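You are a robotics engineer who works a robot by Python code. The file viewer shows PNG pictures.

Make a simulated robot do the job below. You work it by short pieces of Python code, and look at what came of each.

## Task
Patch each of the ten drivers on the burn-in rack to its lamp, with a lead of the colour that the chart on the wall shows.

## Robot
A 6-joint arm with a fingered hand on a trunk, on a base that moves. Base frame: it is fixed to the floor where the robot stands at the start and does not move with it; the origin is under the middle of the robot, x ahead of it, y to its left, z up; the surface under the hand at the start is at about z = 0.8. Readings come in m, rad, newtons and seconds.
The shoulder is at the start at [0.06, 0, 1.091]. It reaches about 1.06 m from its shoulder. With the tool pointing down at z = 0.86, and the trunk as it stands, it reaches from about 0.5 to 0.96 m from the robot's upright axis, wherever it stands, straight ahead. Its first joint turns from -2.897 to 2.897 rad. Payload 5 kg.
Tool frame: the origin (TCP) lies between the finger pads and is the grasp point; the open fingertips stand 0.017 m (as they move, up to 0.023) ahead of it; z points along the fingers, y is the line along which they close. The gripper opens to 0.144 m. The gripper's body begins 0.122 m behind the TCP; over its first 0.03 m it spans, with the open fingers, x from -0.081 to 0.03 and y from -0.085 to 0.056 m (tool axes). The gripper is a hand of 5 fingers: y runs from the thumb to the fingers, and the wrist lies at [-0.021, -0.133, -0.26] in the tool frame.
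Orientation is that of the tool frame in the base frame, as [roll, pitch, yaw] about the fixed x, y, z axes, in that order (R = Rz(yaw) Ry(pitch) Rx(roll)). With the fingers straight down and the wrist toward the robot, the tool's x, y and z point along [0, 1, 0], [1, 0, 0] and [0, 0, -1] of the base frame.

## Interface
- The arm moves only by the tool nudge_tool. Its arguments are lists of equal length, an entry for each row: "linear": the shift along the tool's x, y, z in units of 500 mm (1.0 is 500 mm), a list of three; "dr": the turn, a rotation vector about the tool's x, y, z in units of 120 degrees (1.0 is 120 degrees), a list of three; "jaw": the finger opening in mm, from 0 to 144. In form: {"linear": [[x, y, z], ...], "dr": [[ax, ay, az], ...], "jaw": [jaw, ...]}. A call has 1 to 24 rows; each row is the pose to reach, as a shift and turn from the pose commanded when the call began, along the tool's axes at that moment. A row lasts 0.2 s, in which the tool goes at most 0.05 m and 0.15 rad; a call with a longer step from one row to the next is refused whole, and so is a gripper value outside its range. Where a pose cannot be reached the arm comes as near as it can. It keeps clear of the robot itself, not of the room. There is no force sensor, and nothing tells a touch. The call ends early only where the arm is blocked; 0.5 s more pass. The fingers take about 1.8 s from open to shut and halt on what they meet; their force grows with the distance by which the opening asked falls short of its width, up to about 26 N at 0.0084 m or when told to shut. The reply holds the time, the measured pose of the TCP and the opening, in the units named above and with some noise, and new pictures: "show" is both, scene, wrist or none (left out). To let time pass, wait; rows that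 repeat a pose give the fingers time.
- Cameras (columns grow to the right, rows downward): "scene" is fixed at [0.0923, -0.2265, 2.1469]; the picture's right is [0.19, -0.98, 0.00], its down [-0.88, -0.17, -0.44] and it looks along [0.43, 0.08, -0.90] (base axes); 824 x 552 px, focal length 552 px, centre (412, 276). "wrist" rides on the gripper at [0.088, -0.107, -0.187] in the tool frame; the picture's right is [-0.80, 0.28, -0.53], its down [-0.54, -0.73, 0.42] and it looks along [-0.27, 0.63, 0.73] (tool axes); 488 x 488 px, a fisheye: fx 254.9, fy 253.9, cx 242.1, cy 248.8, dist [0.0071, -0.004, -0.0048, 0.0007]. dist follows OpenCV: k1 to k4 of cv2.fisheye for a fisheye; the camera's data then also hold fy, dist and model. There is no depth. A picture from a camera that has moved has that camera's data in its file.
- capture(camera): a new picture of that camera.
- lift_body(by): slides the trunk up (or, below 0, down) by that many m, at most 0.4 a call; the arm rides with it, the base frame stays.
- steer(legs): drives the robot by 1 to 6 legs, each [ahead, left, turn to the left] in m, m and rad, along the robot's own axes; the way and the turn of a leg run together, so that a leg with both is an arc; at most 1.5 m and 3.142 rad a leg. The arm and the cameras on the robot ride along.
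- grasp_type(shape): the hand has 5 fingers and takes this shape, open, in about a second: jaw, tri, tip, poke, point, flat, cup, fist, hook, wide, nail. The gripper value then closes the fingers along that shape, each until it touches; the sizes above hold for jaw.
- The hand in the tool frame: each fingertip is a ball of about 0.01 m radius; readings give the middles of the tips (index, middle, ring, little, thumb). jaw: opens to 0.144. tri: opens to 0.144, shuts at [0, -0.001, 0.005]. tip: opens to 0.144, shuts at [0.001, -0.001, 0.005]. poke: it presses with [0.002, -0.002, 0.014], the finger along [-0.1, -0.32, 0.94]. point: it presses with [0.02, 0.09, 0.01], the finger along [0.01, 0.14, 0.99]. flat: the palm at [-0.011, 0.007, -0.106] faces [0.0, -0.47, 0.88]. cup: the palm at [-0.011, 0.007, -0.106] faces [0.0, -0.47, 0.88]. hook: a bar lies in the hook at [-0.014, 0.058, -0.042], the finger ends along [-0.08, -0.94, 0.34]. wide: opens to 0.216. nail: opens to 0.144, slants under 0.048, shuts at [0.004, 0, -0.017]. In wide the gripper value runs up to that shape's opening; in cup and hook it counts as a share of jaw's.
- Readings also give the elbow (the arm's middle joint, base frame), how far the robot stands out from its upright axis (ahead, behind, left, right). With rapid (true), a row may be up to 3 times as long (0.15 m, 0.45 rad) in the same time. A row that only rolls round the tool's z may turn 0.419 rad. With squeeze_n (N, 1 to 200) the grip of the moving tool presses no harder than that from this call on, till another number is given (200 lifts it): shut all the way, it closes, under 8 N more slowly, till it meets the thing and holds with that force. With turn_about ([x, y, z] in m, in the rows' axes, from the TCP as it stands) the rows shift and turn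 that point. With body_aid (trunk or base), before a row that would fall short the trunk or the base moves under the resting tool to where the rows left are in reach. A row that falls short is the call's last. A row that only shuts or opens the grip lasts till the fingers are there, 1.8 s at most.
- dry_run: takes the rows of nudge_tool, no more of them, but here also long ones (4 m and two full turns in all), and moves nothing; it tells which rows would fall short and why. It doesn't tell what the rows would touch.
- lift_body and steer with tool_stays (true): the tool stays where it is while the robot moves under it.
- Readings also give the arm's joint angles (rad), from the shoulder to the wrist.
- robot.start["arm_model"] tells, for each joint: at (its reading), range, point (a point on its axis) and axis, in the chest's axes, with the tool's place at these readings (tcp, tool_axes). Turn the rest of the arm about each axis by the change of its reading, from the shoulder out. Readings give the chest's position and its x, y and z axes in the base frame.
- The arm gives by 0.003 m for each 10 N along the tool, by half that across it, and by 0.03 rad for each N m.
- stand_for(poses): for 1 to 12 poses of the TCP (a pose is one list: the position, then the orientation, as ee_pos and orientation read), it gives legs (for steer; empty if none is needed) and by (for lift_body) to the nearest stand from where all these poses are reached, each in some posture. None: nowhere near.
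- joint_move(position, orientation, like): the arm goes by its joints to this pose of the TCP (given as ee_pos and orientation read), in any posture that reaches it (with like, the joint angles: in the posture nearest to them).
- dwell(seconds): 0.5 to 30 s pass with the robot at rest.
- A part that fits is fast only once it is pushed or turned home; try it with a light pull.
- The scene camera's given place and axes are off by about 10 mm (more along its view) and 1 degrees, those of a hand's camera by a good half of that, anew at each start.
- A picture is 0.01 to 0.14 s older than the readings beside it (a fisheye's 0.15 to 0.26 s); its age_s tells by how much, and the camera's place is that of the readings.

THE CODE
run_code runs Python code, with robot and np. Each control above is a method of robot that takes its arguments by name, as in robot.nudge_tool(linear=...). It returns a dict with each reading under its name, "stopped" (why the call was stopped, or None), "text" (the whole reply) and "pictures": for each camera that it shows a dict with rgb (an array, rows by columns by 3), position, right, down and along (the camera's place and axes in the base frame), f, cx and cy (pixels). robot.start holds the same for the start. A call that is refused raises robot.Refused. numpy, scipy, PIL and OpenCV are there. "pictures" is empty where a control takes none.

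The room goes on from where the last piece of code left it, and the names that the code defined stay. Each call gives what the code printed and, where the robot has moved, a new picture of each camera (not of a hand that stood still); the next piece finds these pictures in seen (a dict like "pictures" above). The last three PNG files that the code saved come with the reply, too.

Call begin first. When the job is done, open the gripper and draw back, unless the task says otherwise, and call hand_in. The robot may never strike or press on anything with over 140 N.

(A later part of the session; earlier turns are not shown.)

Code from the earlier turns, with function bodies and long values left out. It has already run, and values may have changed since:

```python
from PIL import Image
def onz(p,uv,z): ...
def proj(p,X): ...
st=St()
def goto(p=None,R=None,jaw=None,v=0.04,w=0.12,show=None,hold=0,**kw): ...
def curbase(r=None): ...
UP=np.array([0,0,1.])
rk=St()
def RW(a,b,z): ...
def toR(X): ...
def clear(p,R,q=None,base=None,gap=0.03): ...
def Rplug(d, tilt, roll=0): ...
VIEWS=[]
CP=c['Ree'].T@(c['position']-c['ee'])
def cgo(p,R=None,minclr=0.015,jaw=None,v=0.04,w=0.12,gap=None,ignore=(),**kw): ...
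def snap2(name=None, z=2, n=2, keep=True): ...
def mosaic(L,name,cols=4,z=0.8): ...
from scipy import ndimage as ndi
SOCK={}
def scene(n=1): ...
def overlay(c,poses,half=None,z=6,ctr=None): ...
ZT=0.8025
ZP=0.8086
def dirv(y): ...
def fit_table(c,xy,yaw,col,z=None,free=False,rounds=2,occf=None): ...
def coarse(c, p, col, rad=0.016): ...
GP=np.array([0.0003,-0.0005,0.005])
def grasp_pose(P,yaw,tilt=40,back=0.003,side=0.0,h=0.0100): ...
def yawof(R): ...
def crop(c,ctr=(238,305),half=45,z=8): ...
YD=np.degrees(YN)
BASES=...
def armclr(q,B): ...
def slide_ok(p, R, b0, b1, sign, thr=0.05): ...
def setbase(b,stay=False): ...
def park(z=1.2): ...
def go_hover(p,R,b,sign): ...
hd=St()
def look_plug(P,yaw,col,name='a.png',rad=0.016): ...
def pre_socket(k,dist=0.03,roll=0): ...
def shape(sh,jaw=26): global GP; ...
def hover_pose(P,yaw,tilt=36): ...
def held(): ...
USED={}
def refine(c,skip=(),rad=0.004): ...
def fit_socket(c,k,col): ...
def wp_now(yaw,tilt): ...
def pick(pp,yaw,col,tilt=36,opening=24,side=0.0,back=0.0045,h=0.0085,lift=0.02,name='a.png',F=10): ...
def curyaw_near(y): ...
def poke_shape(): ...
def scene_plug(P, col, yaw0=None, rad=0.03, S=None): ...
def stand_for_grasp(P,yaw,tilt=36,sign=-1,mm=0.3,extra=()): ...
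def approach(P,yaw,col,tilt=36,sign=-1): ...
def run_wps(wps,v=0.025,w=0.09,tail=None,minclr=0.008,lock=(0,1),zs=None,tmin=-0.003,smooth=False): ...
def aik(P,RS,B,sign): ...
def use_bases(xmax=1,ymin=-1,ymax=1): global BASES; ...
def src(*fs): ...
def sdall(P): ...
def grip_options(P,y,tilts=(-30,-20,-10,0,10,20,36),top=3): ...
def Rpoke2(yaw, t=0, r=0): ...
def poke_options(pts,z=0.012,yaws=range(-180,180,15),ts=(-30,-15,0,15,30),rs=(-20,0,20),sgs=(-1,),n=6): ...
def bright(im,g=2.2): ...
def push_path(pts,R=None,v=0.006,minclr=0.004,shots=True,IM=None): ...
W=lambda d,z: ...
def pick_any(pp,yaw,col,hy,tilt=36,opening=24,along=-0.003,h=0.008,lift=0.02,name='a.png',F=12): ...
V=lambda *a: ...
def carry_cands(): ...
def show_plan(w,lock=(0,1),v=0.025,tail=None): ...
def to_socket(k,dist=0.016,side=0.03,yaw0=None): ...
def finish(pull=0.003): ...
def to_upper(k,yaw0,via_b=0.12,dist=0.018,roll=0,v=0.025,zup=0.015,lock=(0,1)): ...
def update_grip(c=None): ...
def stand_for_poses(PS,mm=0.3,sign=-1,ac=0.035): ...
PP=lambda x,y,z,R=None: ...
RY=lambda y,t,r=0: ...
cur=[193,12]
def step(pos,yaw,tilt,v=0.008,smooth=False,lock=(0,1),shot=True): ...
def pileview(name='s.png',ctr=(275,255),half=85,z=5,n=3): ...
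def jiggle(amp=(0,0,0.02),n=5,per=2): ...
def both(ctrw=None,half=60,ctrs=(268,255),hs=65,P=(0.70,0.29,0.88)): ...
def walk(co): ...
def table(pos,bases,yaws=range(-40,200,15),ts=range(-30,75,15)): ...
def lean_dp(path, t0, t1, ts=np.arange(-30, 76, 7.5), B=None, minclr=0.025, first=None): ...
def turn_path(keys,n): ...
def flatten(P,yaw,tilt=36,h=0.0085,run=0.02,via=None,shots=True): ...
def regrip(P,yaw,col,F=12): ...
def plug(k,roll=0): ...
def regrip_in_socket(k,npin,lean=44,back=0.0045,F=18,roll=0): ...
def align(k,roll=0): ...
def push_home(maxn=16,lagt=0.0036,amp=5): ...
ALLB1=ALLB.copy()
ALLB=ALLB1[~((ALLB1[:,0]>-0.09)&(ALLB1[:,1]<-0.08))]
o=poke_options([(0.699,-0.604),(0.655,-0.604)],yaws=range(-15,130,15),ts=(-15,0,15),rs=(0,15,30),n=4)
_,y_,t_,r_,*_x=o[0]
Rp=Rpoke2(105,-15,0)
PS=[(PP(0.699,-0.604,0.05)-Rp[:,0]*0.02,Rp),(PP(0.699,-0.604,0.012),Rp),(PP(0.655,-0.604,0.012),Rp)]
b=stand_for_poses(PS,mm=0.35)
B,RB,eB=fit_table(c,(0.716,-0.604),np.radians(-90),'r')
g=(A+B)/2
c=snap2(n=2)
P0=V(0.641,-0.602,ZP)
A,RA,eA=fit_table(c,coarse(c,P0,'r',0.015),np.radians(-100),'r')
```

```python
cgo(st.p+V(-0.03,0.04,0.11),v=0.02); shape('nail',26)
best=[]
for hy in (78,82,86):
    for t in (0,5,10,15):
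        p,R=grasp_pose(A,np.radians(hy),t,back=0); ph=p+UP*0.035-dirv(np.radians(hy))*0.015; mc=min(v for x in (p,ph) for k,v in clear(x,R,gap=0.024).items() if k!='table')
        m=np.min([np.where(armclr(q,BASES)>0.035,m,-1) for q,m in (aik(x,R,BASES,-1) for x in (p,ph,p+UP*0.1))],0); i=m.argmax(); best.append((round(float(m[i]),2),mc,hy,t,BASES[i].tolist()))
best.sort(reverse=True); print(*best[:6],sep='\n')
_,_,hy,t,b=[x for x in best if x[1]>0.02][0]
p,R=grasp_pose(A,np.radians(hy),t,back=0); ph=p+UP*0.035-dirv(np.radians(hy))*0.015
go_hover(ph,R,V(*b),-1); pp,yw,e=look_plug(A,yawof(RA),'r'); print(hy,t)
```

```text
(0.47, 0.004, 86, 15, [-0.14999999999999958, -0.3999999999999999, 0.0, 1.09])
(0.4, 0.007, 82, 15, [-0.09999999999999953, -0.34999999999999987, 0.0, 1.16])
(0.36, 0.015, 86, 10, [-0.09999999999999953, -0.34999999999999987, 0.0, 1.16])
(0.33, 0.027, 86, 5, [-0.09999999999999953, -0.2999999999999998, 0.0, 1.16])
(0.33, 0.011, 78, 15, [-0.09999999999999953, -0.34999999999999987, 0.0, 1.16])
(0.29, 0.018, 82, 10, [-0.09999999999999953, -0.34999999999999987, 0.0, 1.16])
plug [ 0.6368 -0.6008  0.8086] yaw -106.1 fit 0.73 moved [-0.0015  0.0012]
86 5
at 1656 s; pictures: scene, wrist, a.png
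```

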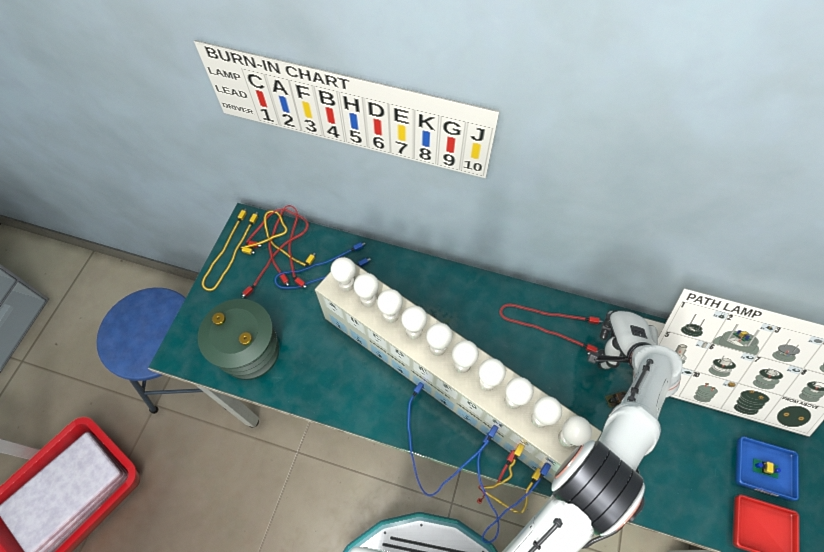

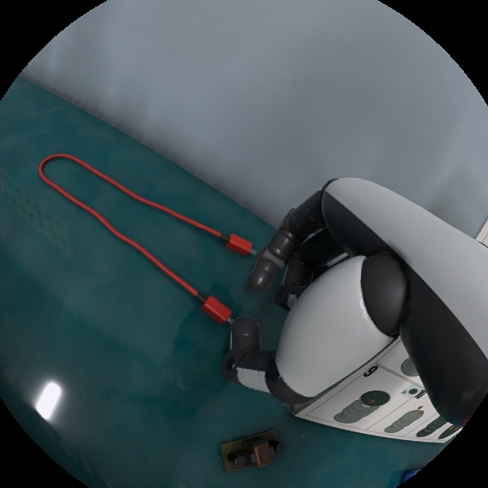

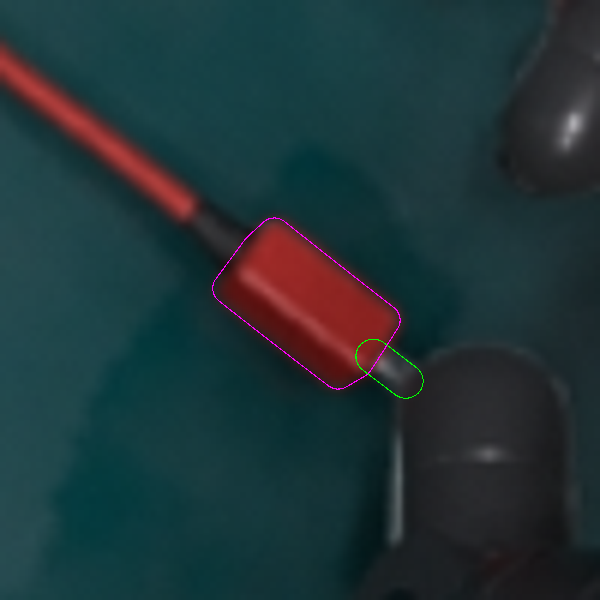

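```python
pick_any(pp,yw,'r',85,5,along=-0.003,h=0.008,F=13); cur[:]=[85,5]
w1=[wp_now(85,5),(V(0.65,-0.56,0.92),100,0),(V(0.67,-0.50,1.12),125,-10),(V(0.69,-0.47,1.27),135,-15)]
show_plan(w1,lock=(4,1))
```

```text
in hand [ 0.002  -0.0031 -0.0146] [-0.3  0.7  4.6] fit 2.16 balls in plug axes [-0.0034  0.0165  0.0009] [ 0.0002 -0.0138  0.003 ]
zerr 0.0007 gap 0.009 0.0081 lifted [ 0.0019 -0.0019 -0.0128] fit 1.99
21 ((0.03, 0.3), []) {'table': 0.043, 'wall': 0.045, 'sheet': 0.055}
at 1664 s; pictures: scene, wrist, a.png
```

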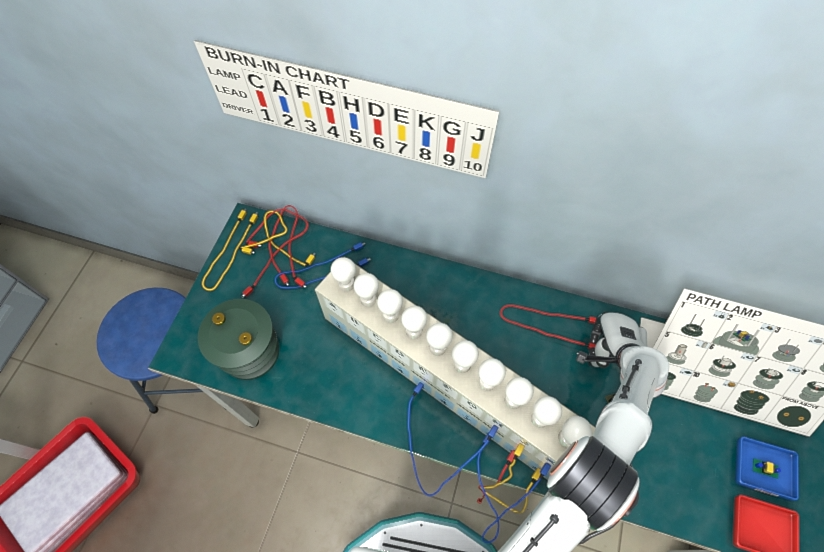

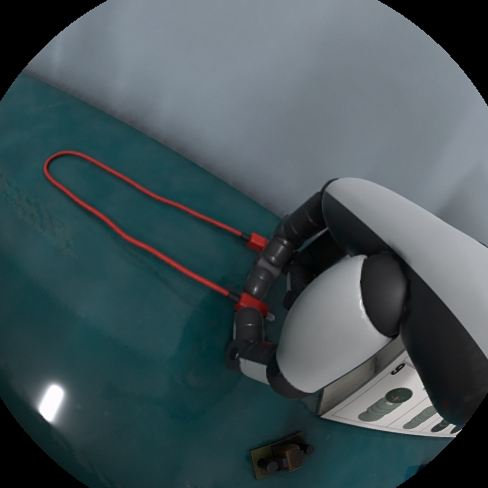

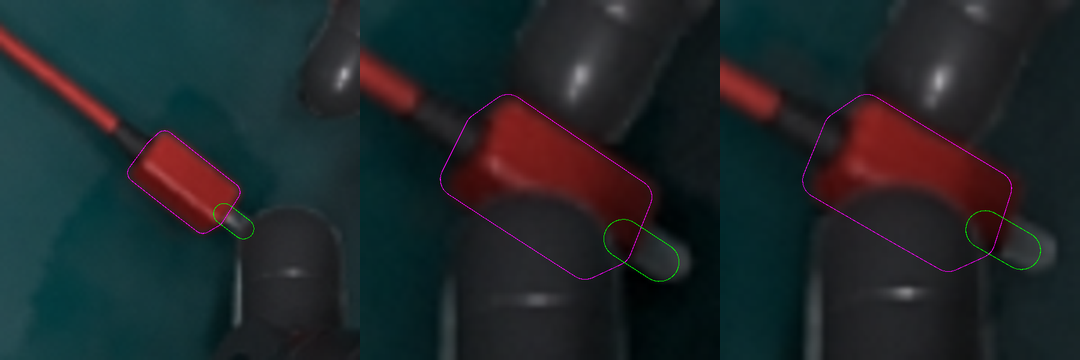

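```python
run_wps(w1,v=0.018,lock=(4,1)); cur[:]=[135,-15]
w2=[wp_now(135,-15),(V(0.70,-0.35,1.27),135,-15),(V(0.715,-0.20,1.27),135,-15)]
run_wps(w2,v=0.02); 
b=V(-0.02,0.015,0,1.175); assert slide_ok(st.p,st.R,curbase(),b,-1); setbase(b,True); held()
goto(V(0.72,-0.20,1.295),v=0.004,hold=3); goto(V(0.72,-0.20,1.335),v=0.005,hold=1)
ims_=[snap2(n=1)['rgb']]
run_wps([wp_now(135,-15),(V(0.75,0.02,1.335),135,-15)],lock=(99,0),smooth=True); ims_.append(snap2(n=1)['rgb'])
mosaic(ims_,'a.png',cols=2,z=1.5); print(held())
```

```text
plan ((0.04, 0.3), []) 28 {'table': 0.037, 'wall': 0.045, 'sheet': 0.053}
plan ((0.04, 0.3), []) 15 {'wall': 0.046}
  tool moved by [ 0.0005 -0.0041  0.0016] base [-0.0207  0.0112 -0.0003  1.1616]
plan ((0.05, 0.3), []) 9 {'wall': 0.039}
0.02823189685444462
at 1695 s; pictures: scene, wrist, a.png
```

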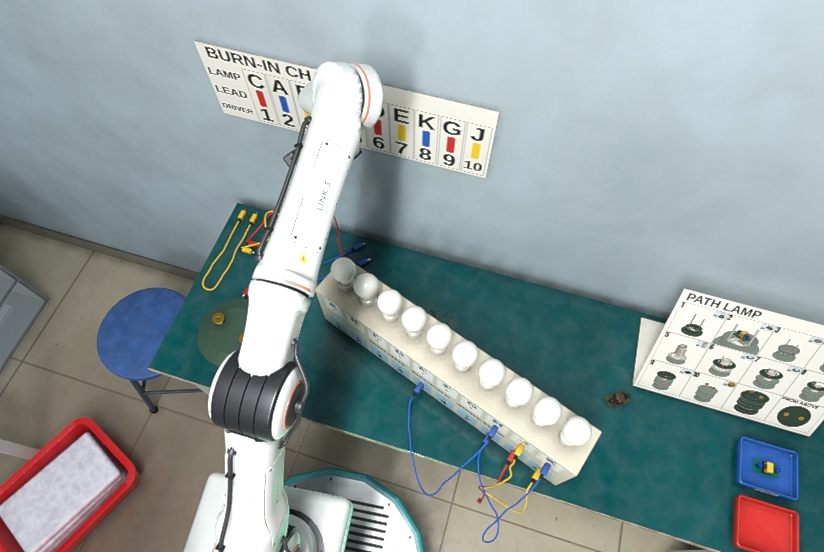

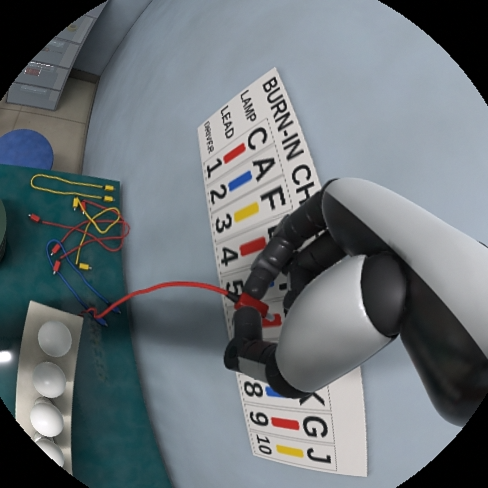

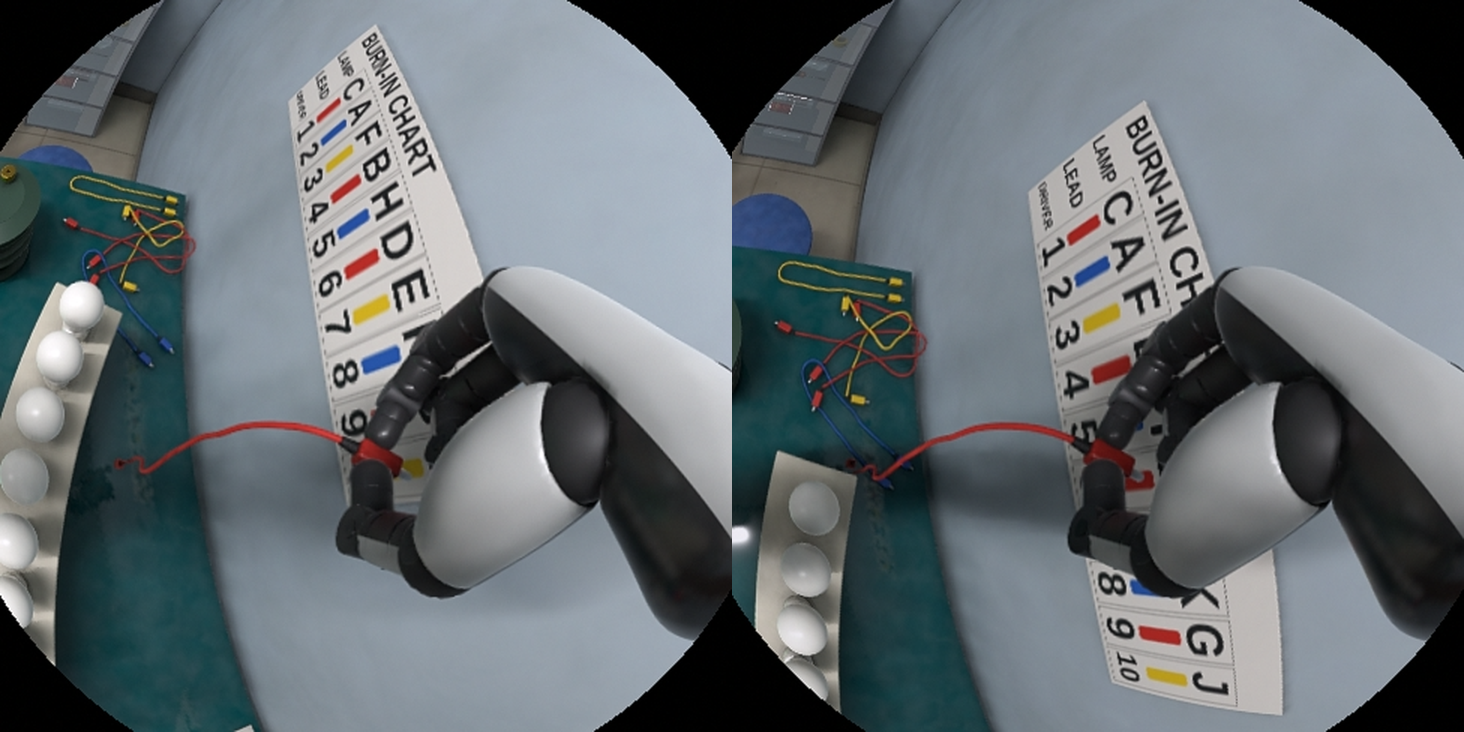

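```python
run_wps([wp_now(135,-15),(V(0.755,0.07,1.335),135,-15),(V(0.71,0.105,1.335),138,-15)],lock=(99,0),smooth=True)
run_wps([wp_now(138,-15),(V(0.64,0.115,1.335),142,-15),(V(0.59,0.11,1.335),146,-15),(V(0.535,0.06,1.335),150,-15)],lock=(0,1),smooth=True); robot.dwell(seconds=1)
goto(V(0.535,0.06,1.275),v=0.006,hold=3); ims_=both(P=(0.5,0.07,0.82),half=85,ctrs=(320,370),hs=80)
b=V(-0.15,0.1,0,1.16); assert slide_ok(st.p,st.R,curbase(),b,-1); setbase(b,True)
w=[wp_now(150,-15),(V(0.46,0.10,1.20),150,-15),(V(0.43,0.07,1.12),150,-15),(V(0.42,0.0,1.02),152,-18),(V(0.41,-0.04,0.93),154,-20)]
run_wps(w,v=0.012); cur[:]=[154,-20]; ims_+=both(P=(0.4,0.03,0.82),half=120,ctrs=(320,390),hs=80); mosaic(ims_,'a.png',cols=4,z=0.75)
```

```text
plan ((0.03, 0.3), []) 6 {'wall': 0.039}
plan ((0.02, 0.3), []) 9 {}
  tool moved by [ 0.0015  0.0019 -0.0015] base [-0.1503  0.0989  0.0026  1.1617]
plan ((0.03, 0.3), []) 38 {}
at 1721 s; pictures: scene, wrist, a.png
```

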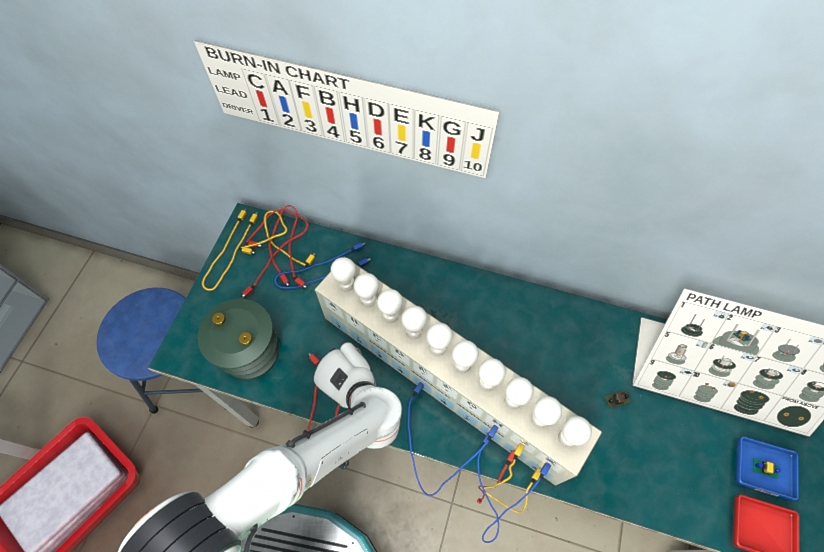

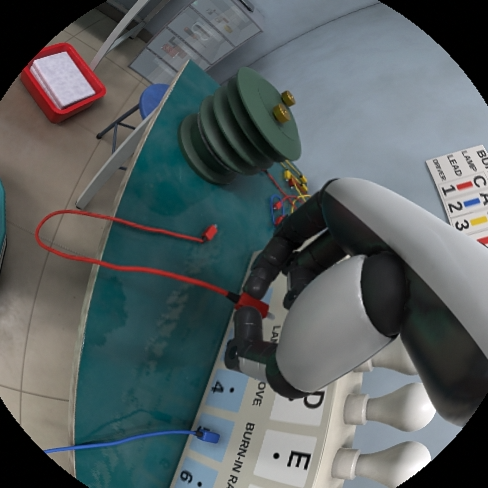

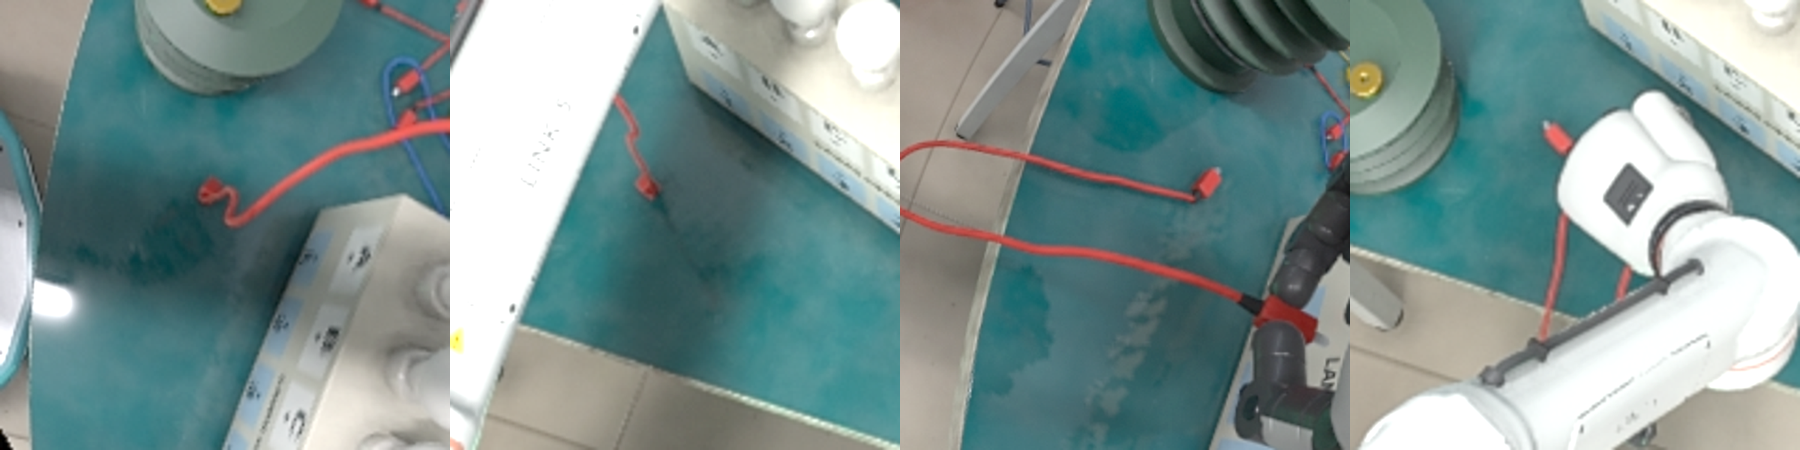

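```python
def set_down_rev(P,hy=154,tilt=-20):
    Rf=RY(hy,tilt); dv=dirv(np.radians(hy+180)); pf=V(P[0],P[1],ZT+0.009)-Rf@GP; print({a:b for a,b in clear(pf,Rf,gap=0.024).items() if b<0.05})
    cgo(pf+UP*0.03-dv*0.018,Rf,v=0.008,minclr=0.01,ignore=('table',)); goto(jaw=0,hold=2,squeeze_n=3)
    goto(pf+UP*0.012-dv*0.008,v=0.003,hold=1); goto(pf,v=0.002,hold=1); im=crop(snap2(n=1),(220,300),half=70,z=4); print(st.err)
    goto(jaw=24,hold=2); goto(pf+UP*0.03-dv*0.01,v=0.006); goto(pf+UP*0.09-dv*0.05,v=0.02); return im
im=set_down_rev((0.425,-0.065)); c=snap2(); P0=V(0.425,-0.065,ZP); pp,RR,e=fit_table(c,coarse(c,P0,'r',0.03),np.radians(-35),'r'); print(pp,np.degrees(yawof(RR)),e); yw=yawof(RR)
mosaic([im,np.array(Image.fromarray(overlay(c,[(pp,RR)],half=50,z=6)).resize((560,560)))],'b.png',cols=2,z=0.8)
print(clear(*grasp_pose(pp,yw,36)))
```

```text
{'table': 0.003, 'rack': 0.027}
[-0.0009  0.0025  0.0014]
[ 0.4236 -0.0665  0.8086] -23.388556435867564 0.8047456815571359
{'table': -0.0, 'rack': 0.079, 'lamps': 0.124, 'plamp': 0.053, 'wall': 0.399, 'sheet': 0.637, 'plugs': 0.063}
at 1736 s; pictures: scene, wrist, b.png
```

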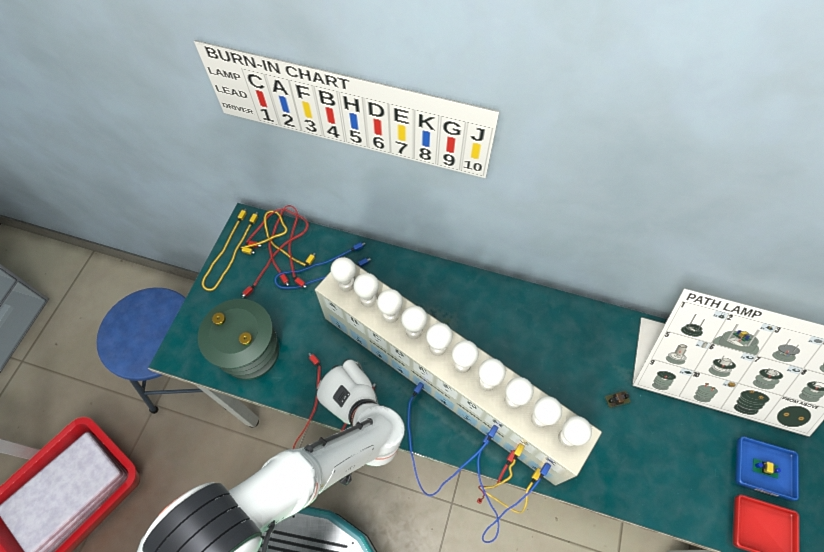

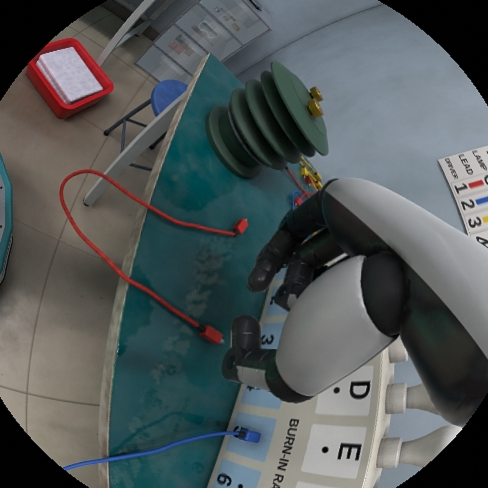

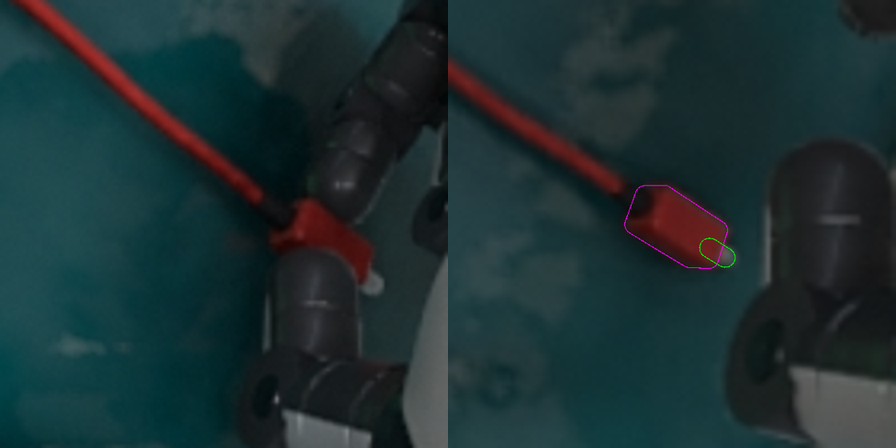

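```python
use_bases(xmax=-0.15)
R6=Rplug(rk.n,36); e6=[(SOCK['6']-rk.n*0.02-R6@V(0.02,-0.003,0.0),R6)]
b=stand_for_grasp(pp,yw,36,-1,mm=0.35,extra=e6)
go_hover(*hover_pose(pp,yw,36),b,-1); pp,yw,e=look_plug(pp,yw,'r'); assert e<1.2
pick(pp,yw,'r',h=0.008,F=13); cur[:]=[np.degrees(yw),36]
```

```text
stand [-0.15  0.05  0.    1.16] 0.35 {'table': -0.0, 'plamp': 0.053}
plug [ 0.4244 -0.0649  0.8086] yaw -24.2 fit 0.62 moved [0.0008 0.0016]
in hand [ 0.0051 -0.0024 -0.0124] [-3.4  0.6  1.6] fit 1.24 balls in plug axes [-0.0027 -0.0149  0.0015] [-0.0045  0.015   0.0042]
zerr 0.0011 gap 0.0087 0.0076 lifted [ 0.0051 -0.003  -0.0118] [-4.5  0.3  0.8] fit 1.23 tip [ 0.0207 -0.0033 -0.0004]
at 1757 s; pictures: scene, wrist, a.png
```

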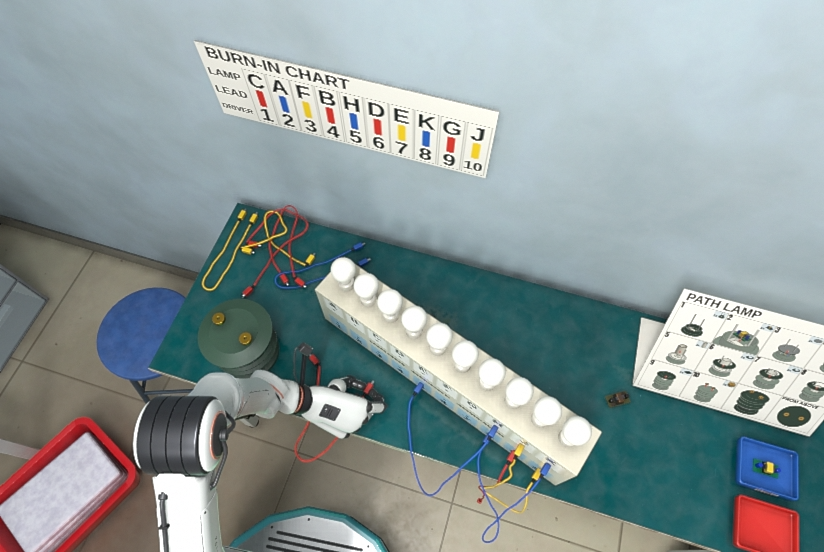

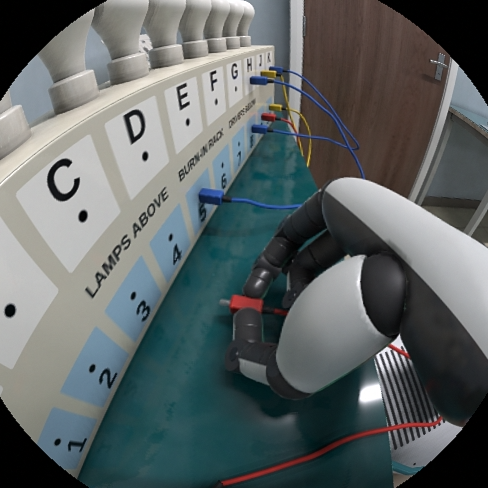

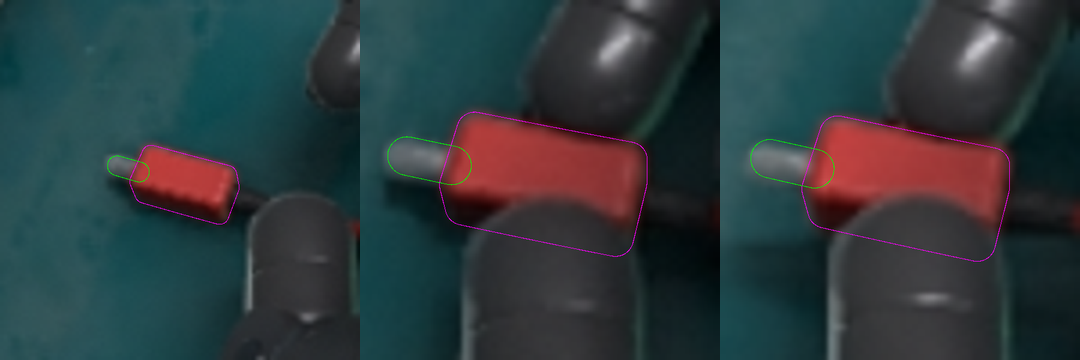

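```python
def to_lower(k,roll=0,over=0.035,so=0.035,via=None):
    p,R=pre_socket(k,0.016,roll); p1=pre_socket(k,so,roll)[0]; q_=st.p.copy(); q_[2]=p1[2]+over; y0=curyaw_near(cur[0])
    w=[wp_now(y0,hd.tilt),(q_,(y0+YD)/2,hd.tilt)]+(via or [])+[(p1+UP*over,YD,hd.tilt,roll),(p1,YD,hd.tilt,roll),(p,YD,hd.tilt,roll)]
    run_wps(w,v=0.015,tail=[pre_socket(k,-0.012,roll)[0]],minclr=0.005); cur[:]=[YD,hd.tilt]
to_lower('6',roll=8); plug('6',8)
```

```text
plan ((0.68, 0.2), []) 21 {'table': 0.032, 'rack': 0.034, 'plamp': 0.058, 'plugs': 0.023}
grip: shift [ 0.1 -0.1 -0. ] turn [ 2.  -2.3 -0. ] fit 1.05 lean 33.9
{'table': 0.037, 'rack': 0.009, 'plugs': 0.018}
6 pin(u,n,z) [  0.6 -14.6  -0.2] yaw,pitch [0.4 2.4] slip -0.1 fit 1.10 dots 6 lag -1.7
6 pin(u,n,z) [  0.  -10.7  -1.1] yaw,pitch [0.5 0.6] slip 0.0 fit 1.10 dots 6 lag -1.2
6 pin(u,n,z) [-0.5 -6.4 -0.3] yaw,pitch [0.1 0.4] slip -0.1 fit 1.00 dots 5 lag -0.7
(0, 0) 6 pin(u,n,z) [ 0.6 -1.   0.4] yaw,pitch [-0.7  2.2] slip -0.2 fit 0.99 dots 5 lag -0.5
mouth True
  d 3.6 gap 6.3 6 pin(u,n,z) [-0.6  1.1 -0. ] yaw,pitch [-4.7  0.7] slip -0.7 fit 0.94 dots 5 lag 0.5
  d 5.2 gap 6.4 6 pin(u,n,z) [-0.4  1.8  0.6] yaw,pitch [-3.4  0.9] slip -1.1 fit 0.96 dots 4 lag 1.6
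  d 6.8 gap 6.3 6 pin(u,n,z) [0.2 3.6 0.4] yaw,pitch [1.  0.6] slip -1.2 fit 0.89 dots 4 lag 1.2
  d 8.4 gap 6.1 6 pin(u,n,z) [-0.2  5.4  0.2] yaw,pitch [-1.3  0.7] slip -1.3 fit 0.87 dots 4 lag 0.4
  d 9.6 gap 5.6 6 pin(u,n,z) [-0.6  5.8  0.2] yaw,pitch [-3.2  0.7] slip -1.2 fit 0.84 dots 5 lag 1.2
  d 10.8 gap 5.5 6 pin(u,n,z) [-0.5  5.9  0.6] yaw,pitch [-2.9  0.7] slip -1.7 fit 0.93 dots 4 lag 1.5
pull 6 pin(u,n,z) [-0.1  5.9 -0.2] yaw,pitch [-2.   0.7] slip -0.1 fit 0.88 dots 5 lag -0.5
{'rack': 0.022, 'plugs': 0.026}
6 gap to face 0.4 mm roll,pitch,yaw [ 7.3 -2.6  3.5] fit 0.85 dots ['D', '4', 'E', 'F', 'G', '7']
at 1803 s; pictures: scene, wrist, a.png
```

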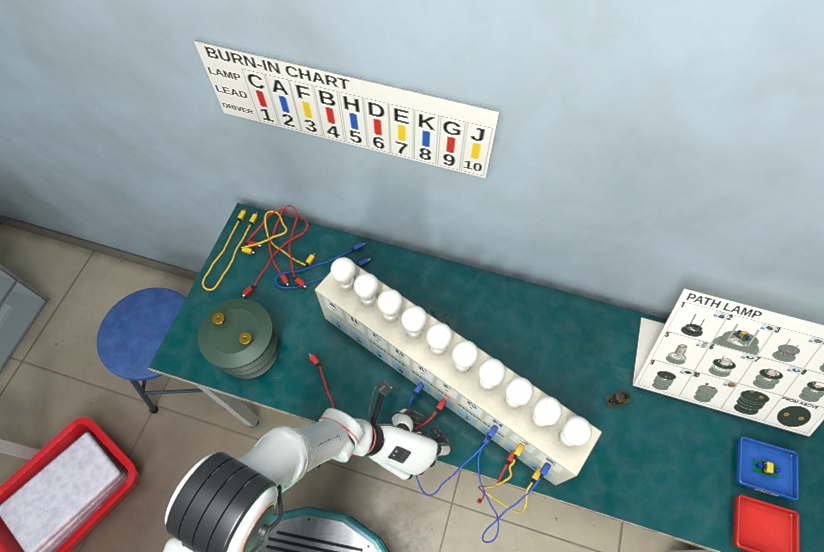

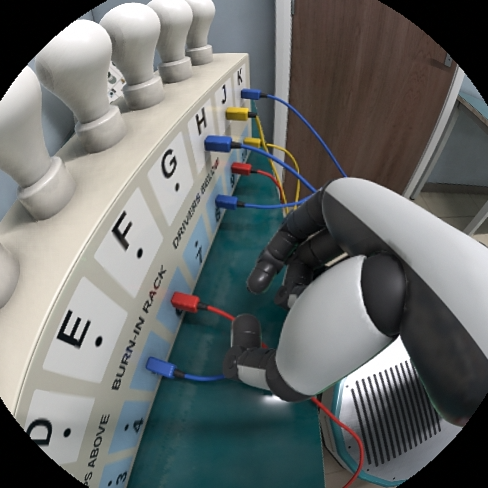

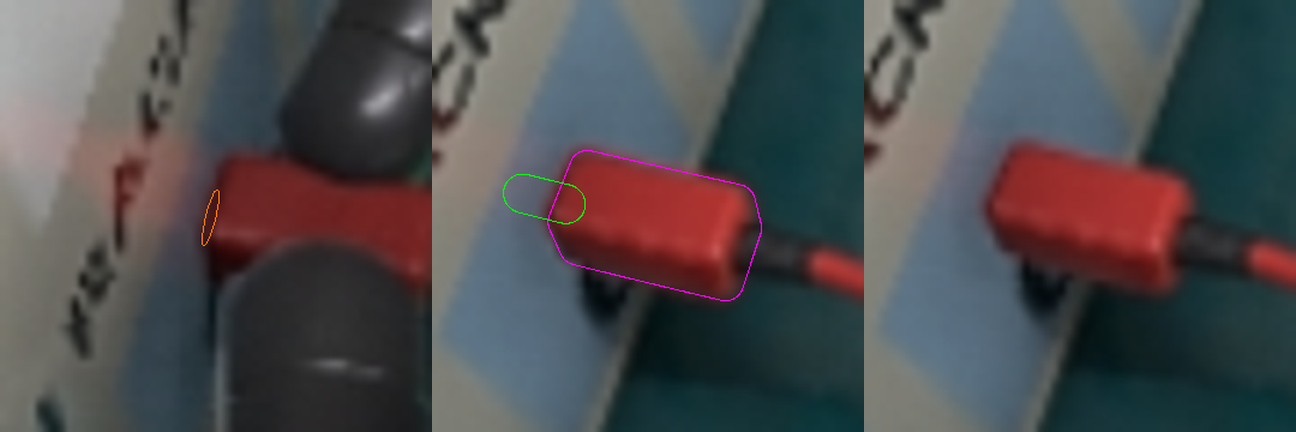

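```python
Rv=Rplug(rk.n,30); pv=SOCK['7']-rk.n*0.045+UP*0.012-rk.u*0.005-Rv@GP
print(toR(pv+Rv@CP),clear(pv,Rv,gap=0.022))
cgo(st.p+UP*0.01,v=0.01,minclr=0.005); cgo(pv,Rv,v=0.008,minclr=0.005); c=refine(snap2(n=6))
out=[]
for k in ('6','8','9','10'):
    ps_,g_=fit_socket(c,k,USED[k]); x,y=proj(c,SOCK[k]-rk.n*0.015); out.append(bright(crop(c,(int(x),int(y)),half=22,z=10),1.5))
mosaic(out,'a.png',cols=4,z=1)
```

```text
[-0.3491 -0.0534  1.0399] {'table': 0.051, 'rack': 0.038, 'lamps': 0.058, 'plamp': 0.264, 'wall': 0.412, 'sheet': 0.454, 'plugs': 0.018}
6 gap to face 0.4 mm roll,pitch,yaw [7.6 1.4 1.7] fit 0.69 dots ['E', 'F', 'G', '7']
8 gap to face 1.3 mm roll,pitch,yaw [-0.1  0.3  0.7] fit 1.17 dots ['E', 'F', 'G', '7']
9 gap to face 1.8 mm roll,pitch,yaw [-2.9 -0.7 -0.7] fit 0.88 dots ['E', 'F', 'G', '7']
10 gap to face 5.6 mm roll,pitch,yaw [4.1 6.7 0.7] fit 8.42 dots ['E', 'F', 'G', '7']
at 1810 s; pictures: scene, wrist, a.png
```

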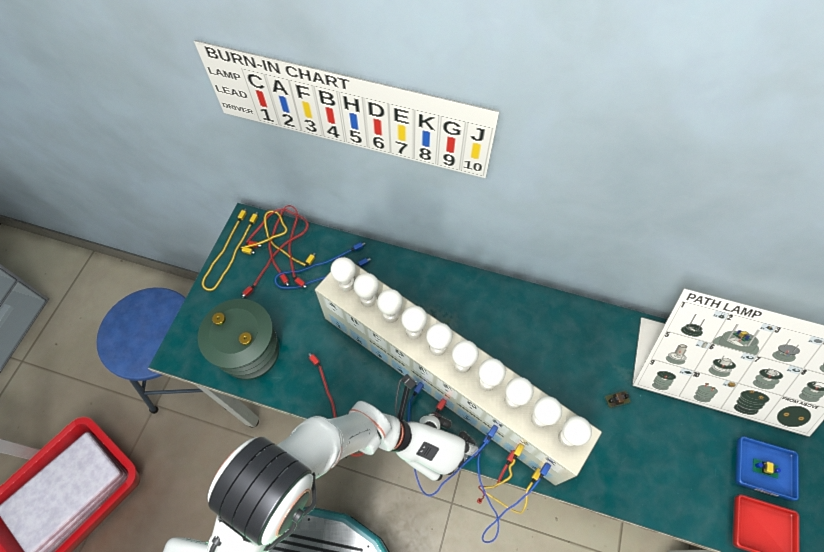

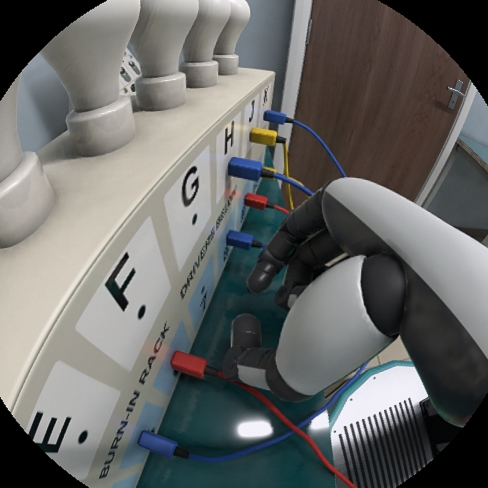

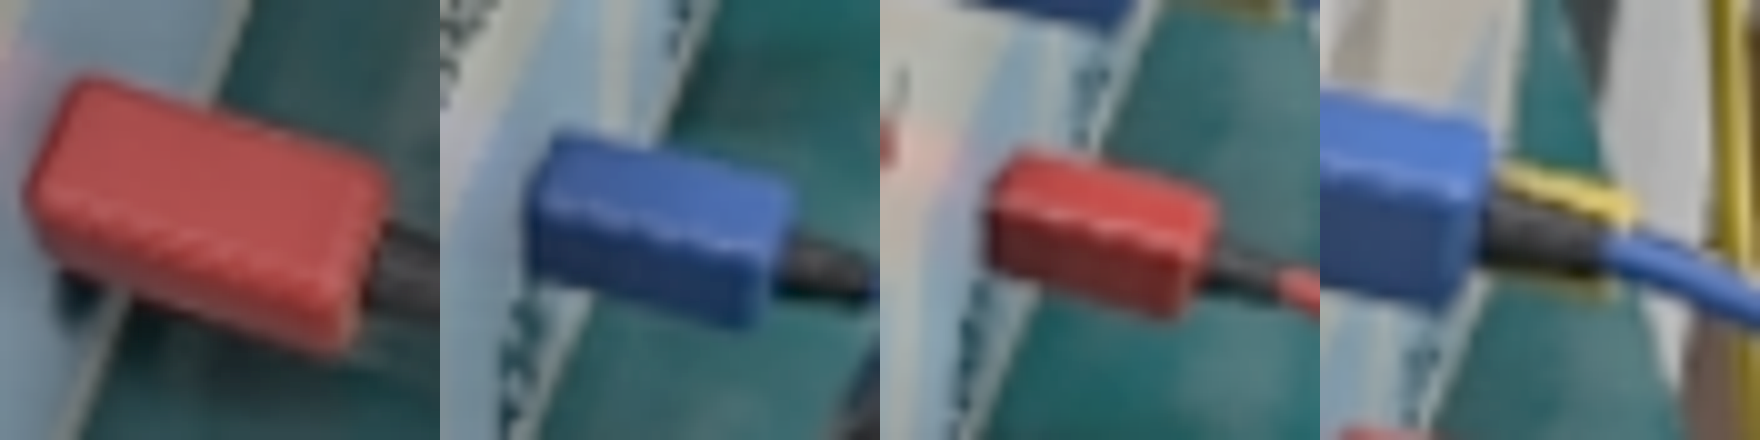

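```python
goto(st.p-rk.n*0.03+UP*0.035-rk.u*0.02,v=0.01); goto(st.p+UP*0.05-rk.u*0.04,v=0.02)
S=scene(2); pp,yw=scene_plug(onz(S,(314,358.5),ZP),'r',S=S)
pp,yw,e=approach(pp,yw,'r')
if e<1.2: pick(pp,yw,'r',h=0.008,F=14); cur[:]=[np.degrees(yw),36]
```

```text
scene: [0.478  0.0906 0.8086] yaw 54 fit 0.50
stand [-0.2   0.05  0.    1.16] 0.3 {'table': -0.0, 'rack': 0.044, 'plamp': 0.051}
plug [0.4751 0.0893 0.8086] yaw 53.1 fit 0.69 moved [-0.0029 -0.0013]
pressed on: height error 0.0017 -> 0.0004
in hand [ 0.0054 -0.0031 -0.0134] [-1.2  0.1  2.4] fit 0.92 balls in plug axes [-0.0021 -0.0164  0.0019] [-0.0034  0.0146  0.0034]
zerr 0.0017 gap 0.0097 0.0081 lifted [ 0.0052 -0.0027 -0.0125] [-1.3  0.7  3.8] fit 1.11 tip [ 0.0207 -0.004  -0.001 ]
at 1832 s; pictures: scene, wrist, a.png
```

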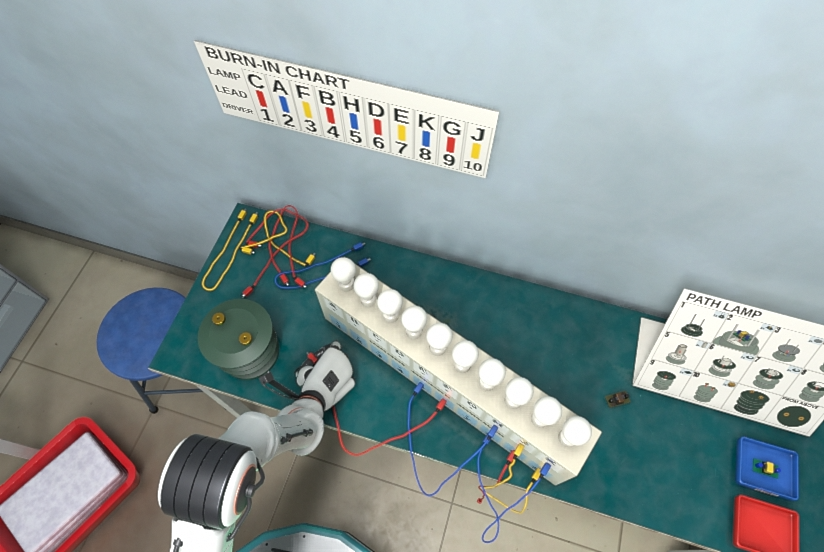

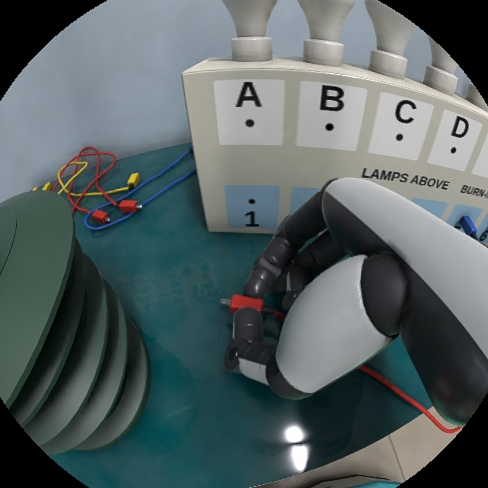

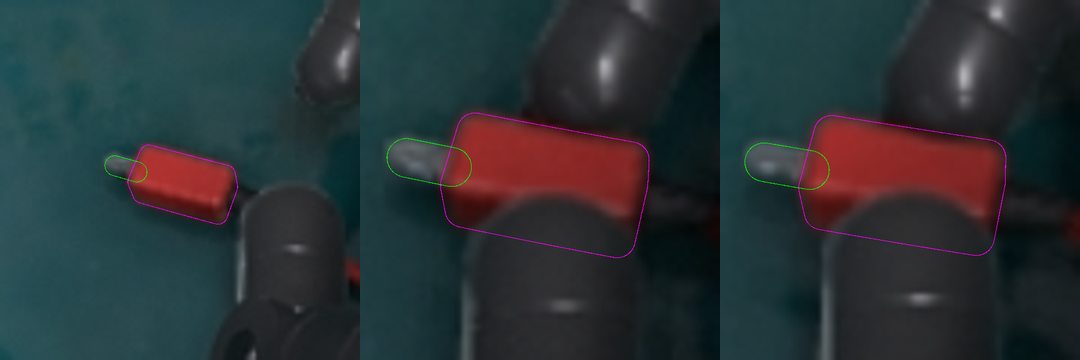

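```python
def to_upper2(k,via,roll=0,dist=0.018,v=0.025):
    p,R=pre_socket(k,dist,roll); y0=curyaw_near(cur[0])
    w=[wp_now(y0,hd.tilt)]+via+[(pre_socket(k,0.06,roll)[0]+UP*0.01,YD,hd.tilt,roll),(p,YD,hd.tilt,roll)]
    run_wps(w,v=v,tail=[pre_socket(k,-0.012,roll)[0]],minclr=0.006); cur[:]=[YD,hd.tilt]
goto(jaw=0,hold=2,squeeze_n=17)
to_upper2('D',[(V(0.44,0.03,0.90),20,36),(RW(-0.45,-0.11,0.93),YD,36),(RW(-0.28,-0.10,0.94),YD,36)]); plug('D')
```

```text
plan ((0.76, 0.2), []) 32 {'table': 0.03, 'rack': 0.036}
grip: shift [ 0.6 -0.6 -0.1] turn [ 1.4  1.4 -2. ] fit 1.03 lean 38.1
{'rack': 0.009, 'lamps': 0.035}
D pin(u,n,z) [  0.6 -15.3  -2.9] yaw,pitch [-1.8 -2.5] slip 0.0 fit 1.04 dots 8 lag -2.5
D pin(u,n,z) [ -1.5 -10.   -1.8] yaw,pitch [-2.6 -0.7] slip 0.1 fit 0.96 dots 6 lag -0.4
D pin(u,n,z) [-0.7 -5.5 -1.5] yaw,pitch [-0.1 -0.5] slip -0.0 fit 0.97 dots 4 lag -1.6
(0, 0) D pin(u,n,z) [-0.4 -0.6 -0.7] yaw,pitch [-4.5  0.1] slip -0.1 fit 0.86 dots 5 lag -0.6
mouth True
  d 3.9 gap 6.9 D pin(u,n,z) [-0.8  1.9 -0.2] yaw,pitch [-4. -0.] slip -0.4 fit 0.82 dots 4 lag 1.1
  d 5.5 gap 6.7 D pin(u,n,z) [-0.7  3.7  0.2] yaw,pitch [-1.5  0.3] slip -0.6 fit 0.78 dots 5 lag 0.3
  d 7.1 gap 6.6 D pin(u,n,z) [-0.6  5.5  0.4] yaw,pitch [-1.5  0.1] slip -0.1 fit 0.93 dots 5 lag 1.0
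  d 8.3 gap 6.7 D pin(u,n,z) [-0.6  6.4 -0.2] yaw,pitch [-2.1  0.5] slip -0.5 fit 0.95 dots 5 lag 0.9
  d 9.5 gap 6.7 D pin(u,n,z) [-0.7  6.3  0.9] yaw,pitch [-1.3 -0.1] slip -0.7 fit 1.05 dots 4 lag 1.6
pull D pin(u,n,z) [-0.6  6.1  1.2] yaw,pitch [-1.2  0.3] slip 0.5 fit 1.00 dots 5 lag -2.5
{'rack': 0.025}
D gap to face 0.1 mm roll,pitch,yaw [-0.7 -1.4  0.5] fit 0.71 dots ['B', '2', 'C', '3', '4', 'E', 'F']
at 1877 s; pictures: scene, wrist, a.png
```

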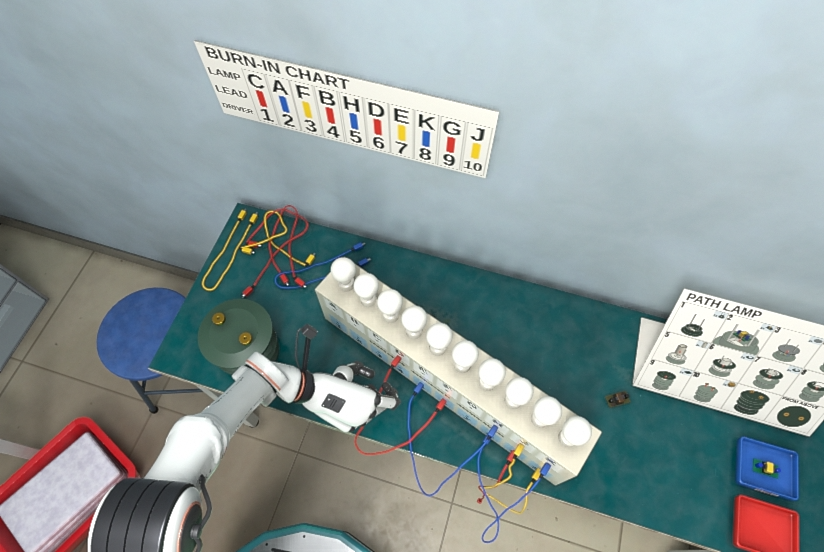

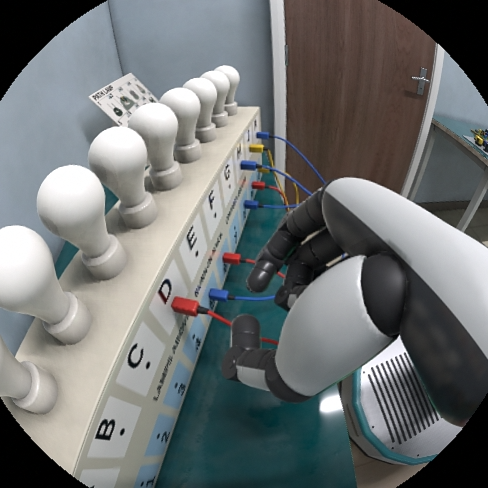

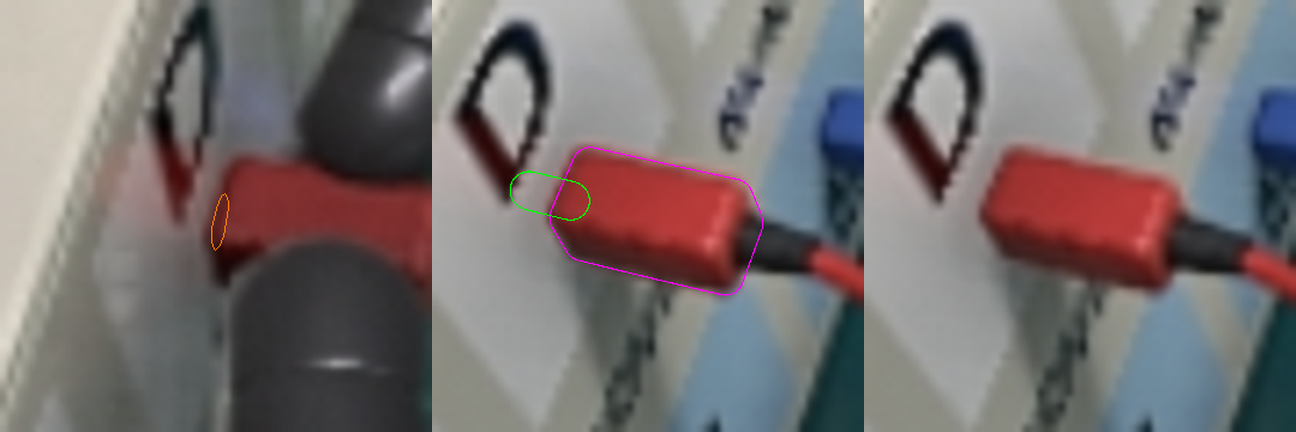

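```python
import matplotlib
matplotlib.use('Agg')
```

```text
Traceback (most recent call last):
  File "code191", line 1, in <module>
    import matplotlib
ModuleNotFoundError: No module named 'matplotlib'
at 1877 s; pictures: none, as the robot has not moved
```

```python
def sleeve(c,k,col):
    s=np.arange(0.015,0.05,0.0001); ch={'r':0,'y':0,'b':2}[col]; g=c['rgb'].astype(float)@np.array([0.3,0.59,0.11]) if col=='y' else c['rgb'][...,ch].astype(float)
    pr=np.mean([ndi.map_coordinates(g,proj(c,SOCK[k]+UP*dz-np.outer(s,rk.n))[:,::-1].T,order=1) for dz in (-0.0004,0,0.0004)],0)
    lo=pr[(s>0.030)&(s<0.034)].mean(); hi=pr[(s>0.040)&(s<0.043)].max(); h0=pr[(s>0.018)&(s<0.023)].mean()
    i=np.where((s>0.033)&(pr>(lo+hi)/2))[0]; j=np.where((s>0.022)&(pr<(lo+h0)/2))[0]
    return (1e3*s[j[0]] if len(j) else -1, 1e3*s[i[0]] if len(i) else -1, hi-lo)
res={}
for idx,c0 in enumerate(VIEWS):
    if c0.get('gap',0)<0.018: continue
    for k in ('9','8','5','6','D','H','K','10','J'):
        q=toR(c0['ee'])-toR(SOCK[k])
        if abs(q[0])<0.02 and -0.1<q[1]<-0.05 and 0<q[2]<0.03:
            c=refine(dict(c0))
            for kk in ('9','8','5','6','D','H','K','10','J'):
                if np.linalg.norm(SOCK[kk]-c['position'])<0.33:
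                    r=sleeve(c,kk,USED[kk])
                    if r[2]>45 and 24<r[0]<30 and 34<r[1]<42: print(idx,'at',k,'plug',kk,USED[kk],'body end %.1f sleeve end %.1f contrast %d'%r,'dist %.2f'%np.linalg.norm(SOCK[kk]-c['position']))
```

```text
few dots 0
50 at 10 plug 10 y body end 25.3 sleeve end 35.8 contrast 107 dist 0.25
94 at 9 plug 9 r body end 26.0 sleeve end 36.7 contrast 61 dist 0.25
94 at 9 plug 10 y body end 26.1 sleeve end 36.3 contrast 72 dist 0.28
120 at 8 plug 9 r body end 26.0 sleeve end 37.0 contrast 122 dist 0.28
120 at 8 plug 8 b body end 25.3 sleeve end 36.4 contrast 79 dist 0.25
120 at 8 plug 10 y body end 26.0 sleeve end 36.1 contrast 109 dist 0.33
120 at 8 plug J y body end 24.8 sleeve end 37.0 contrast 108 dist 0.23
few dots 1
126 at K plug 9 r body end 24.8 sleeve end 35.3 contrast 93 dist 0.32
126 at K plug 8 b body end 24.4 sleeve end 35.3 contrast 102 dist 0.33
126 at K plug K b body end 24.2 sleeve end 35.2 contrast 102 dist 0.25
126 at K plug 10 y body end 24.1 sleeve end 34.2 contrast 88 dist 0.33
165 at 5 plug 5 b body end 24.9 sleeve end 36.0 contrast 105 dist 0.25
176 at H plug H b body end 24.8 sleeve end 36.6 contrast 96 dist 0.26
176 at H plug K b body end 26.0 sleeve end 36.6 contrast 107 dist 0.33
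176 at H plug J y body end 25.6 sleeve end 37.2 contrast 128 dist 0.29
193 at 6 plug 8 b body end 26.1 sleeve end 36.3 contrast 96 dist 0.31
193 at 6 plug 5 b body end 24.6 sleeve end 35.6 contrast 77 dist 0.24
193 at 6 plug 6 r body end 24.7 sleeve end 36.1 contrast 107 dist 0.25
193 at 6 plug H b body end 26.1 sleeve end 36.3 contrast 114 dist 0.26
199 at D plug D r body end 24.1 sleeve end 35.5 contrast 99 dist 0.25
at 1877 s; pictures: none, as the robot has not moved
```

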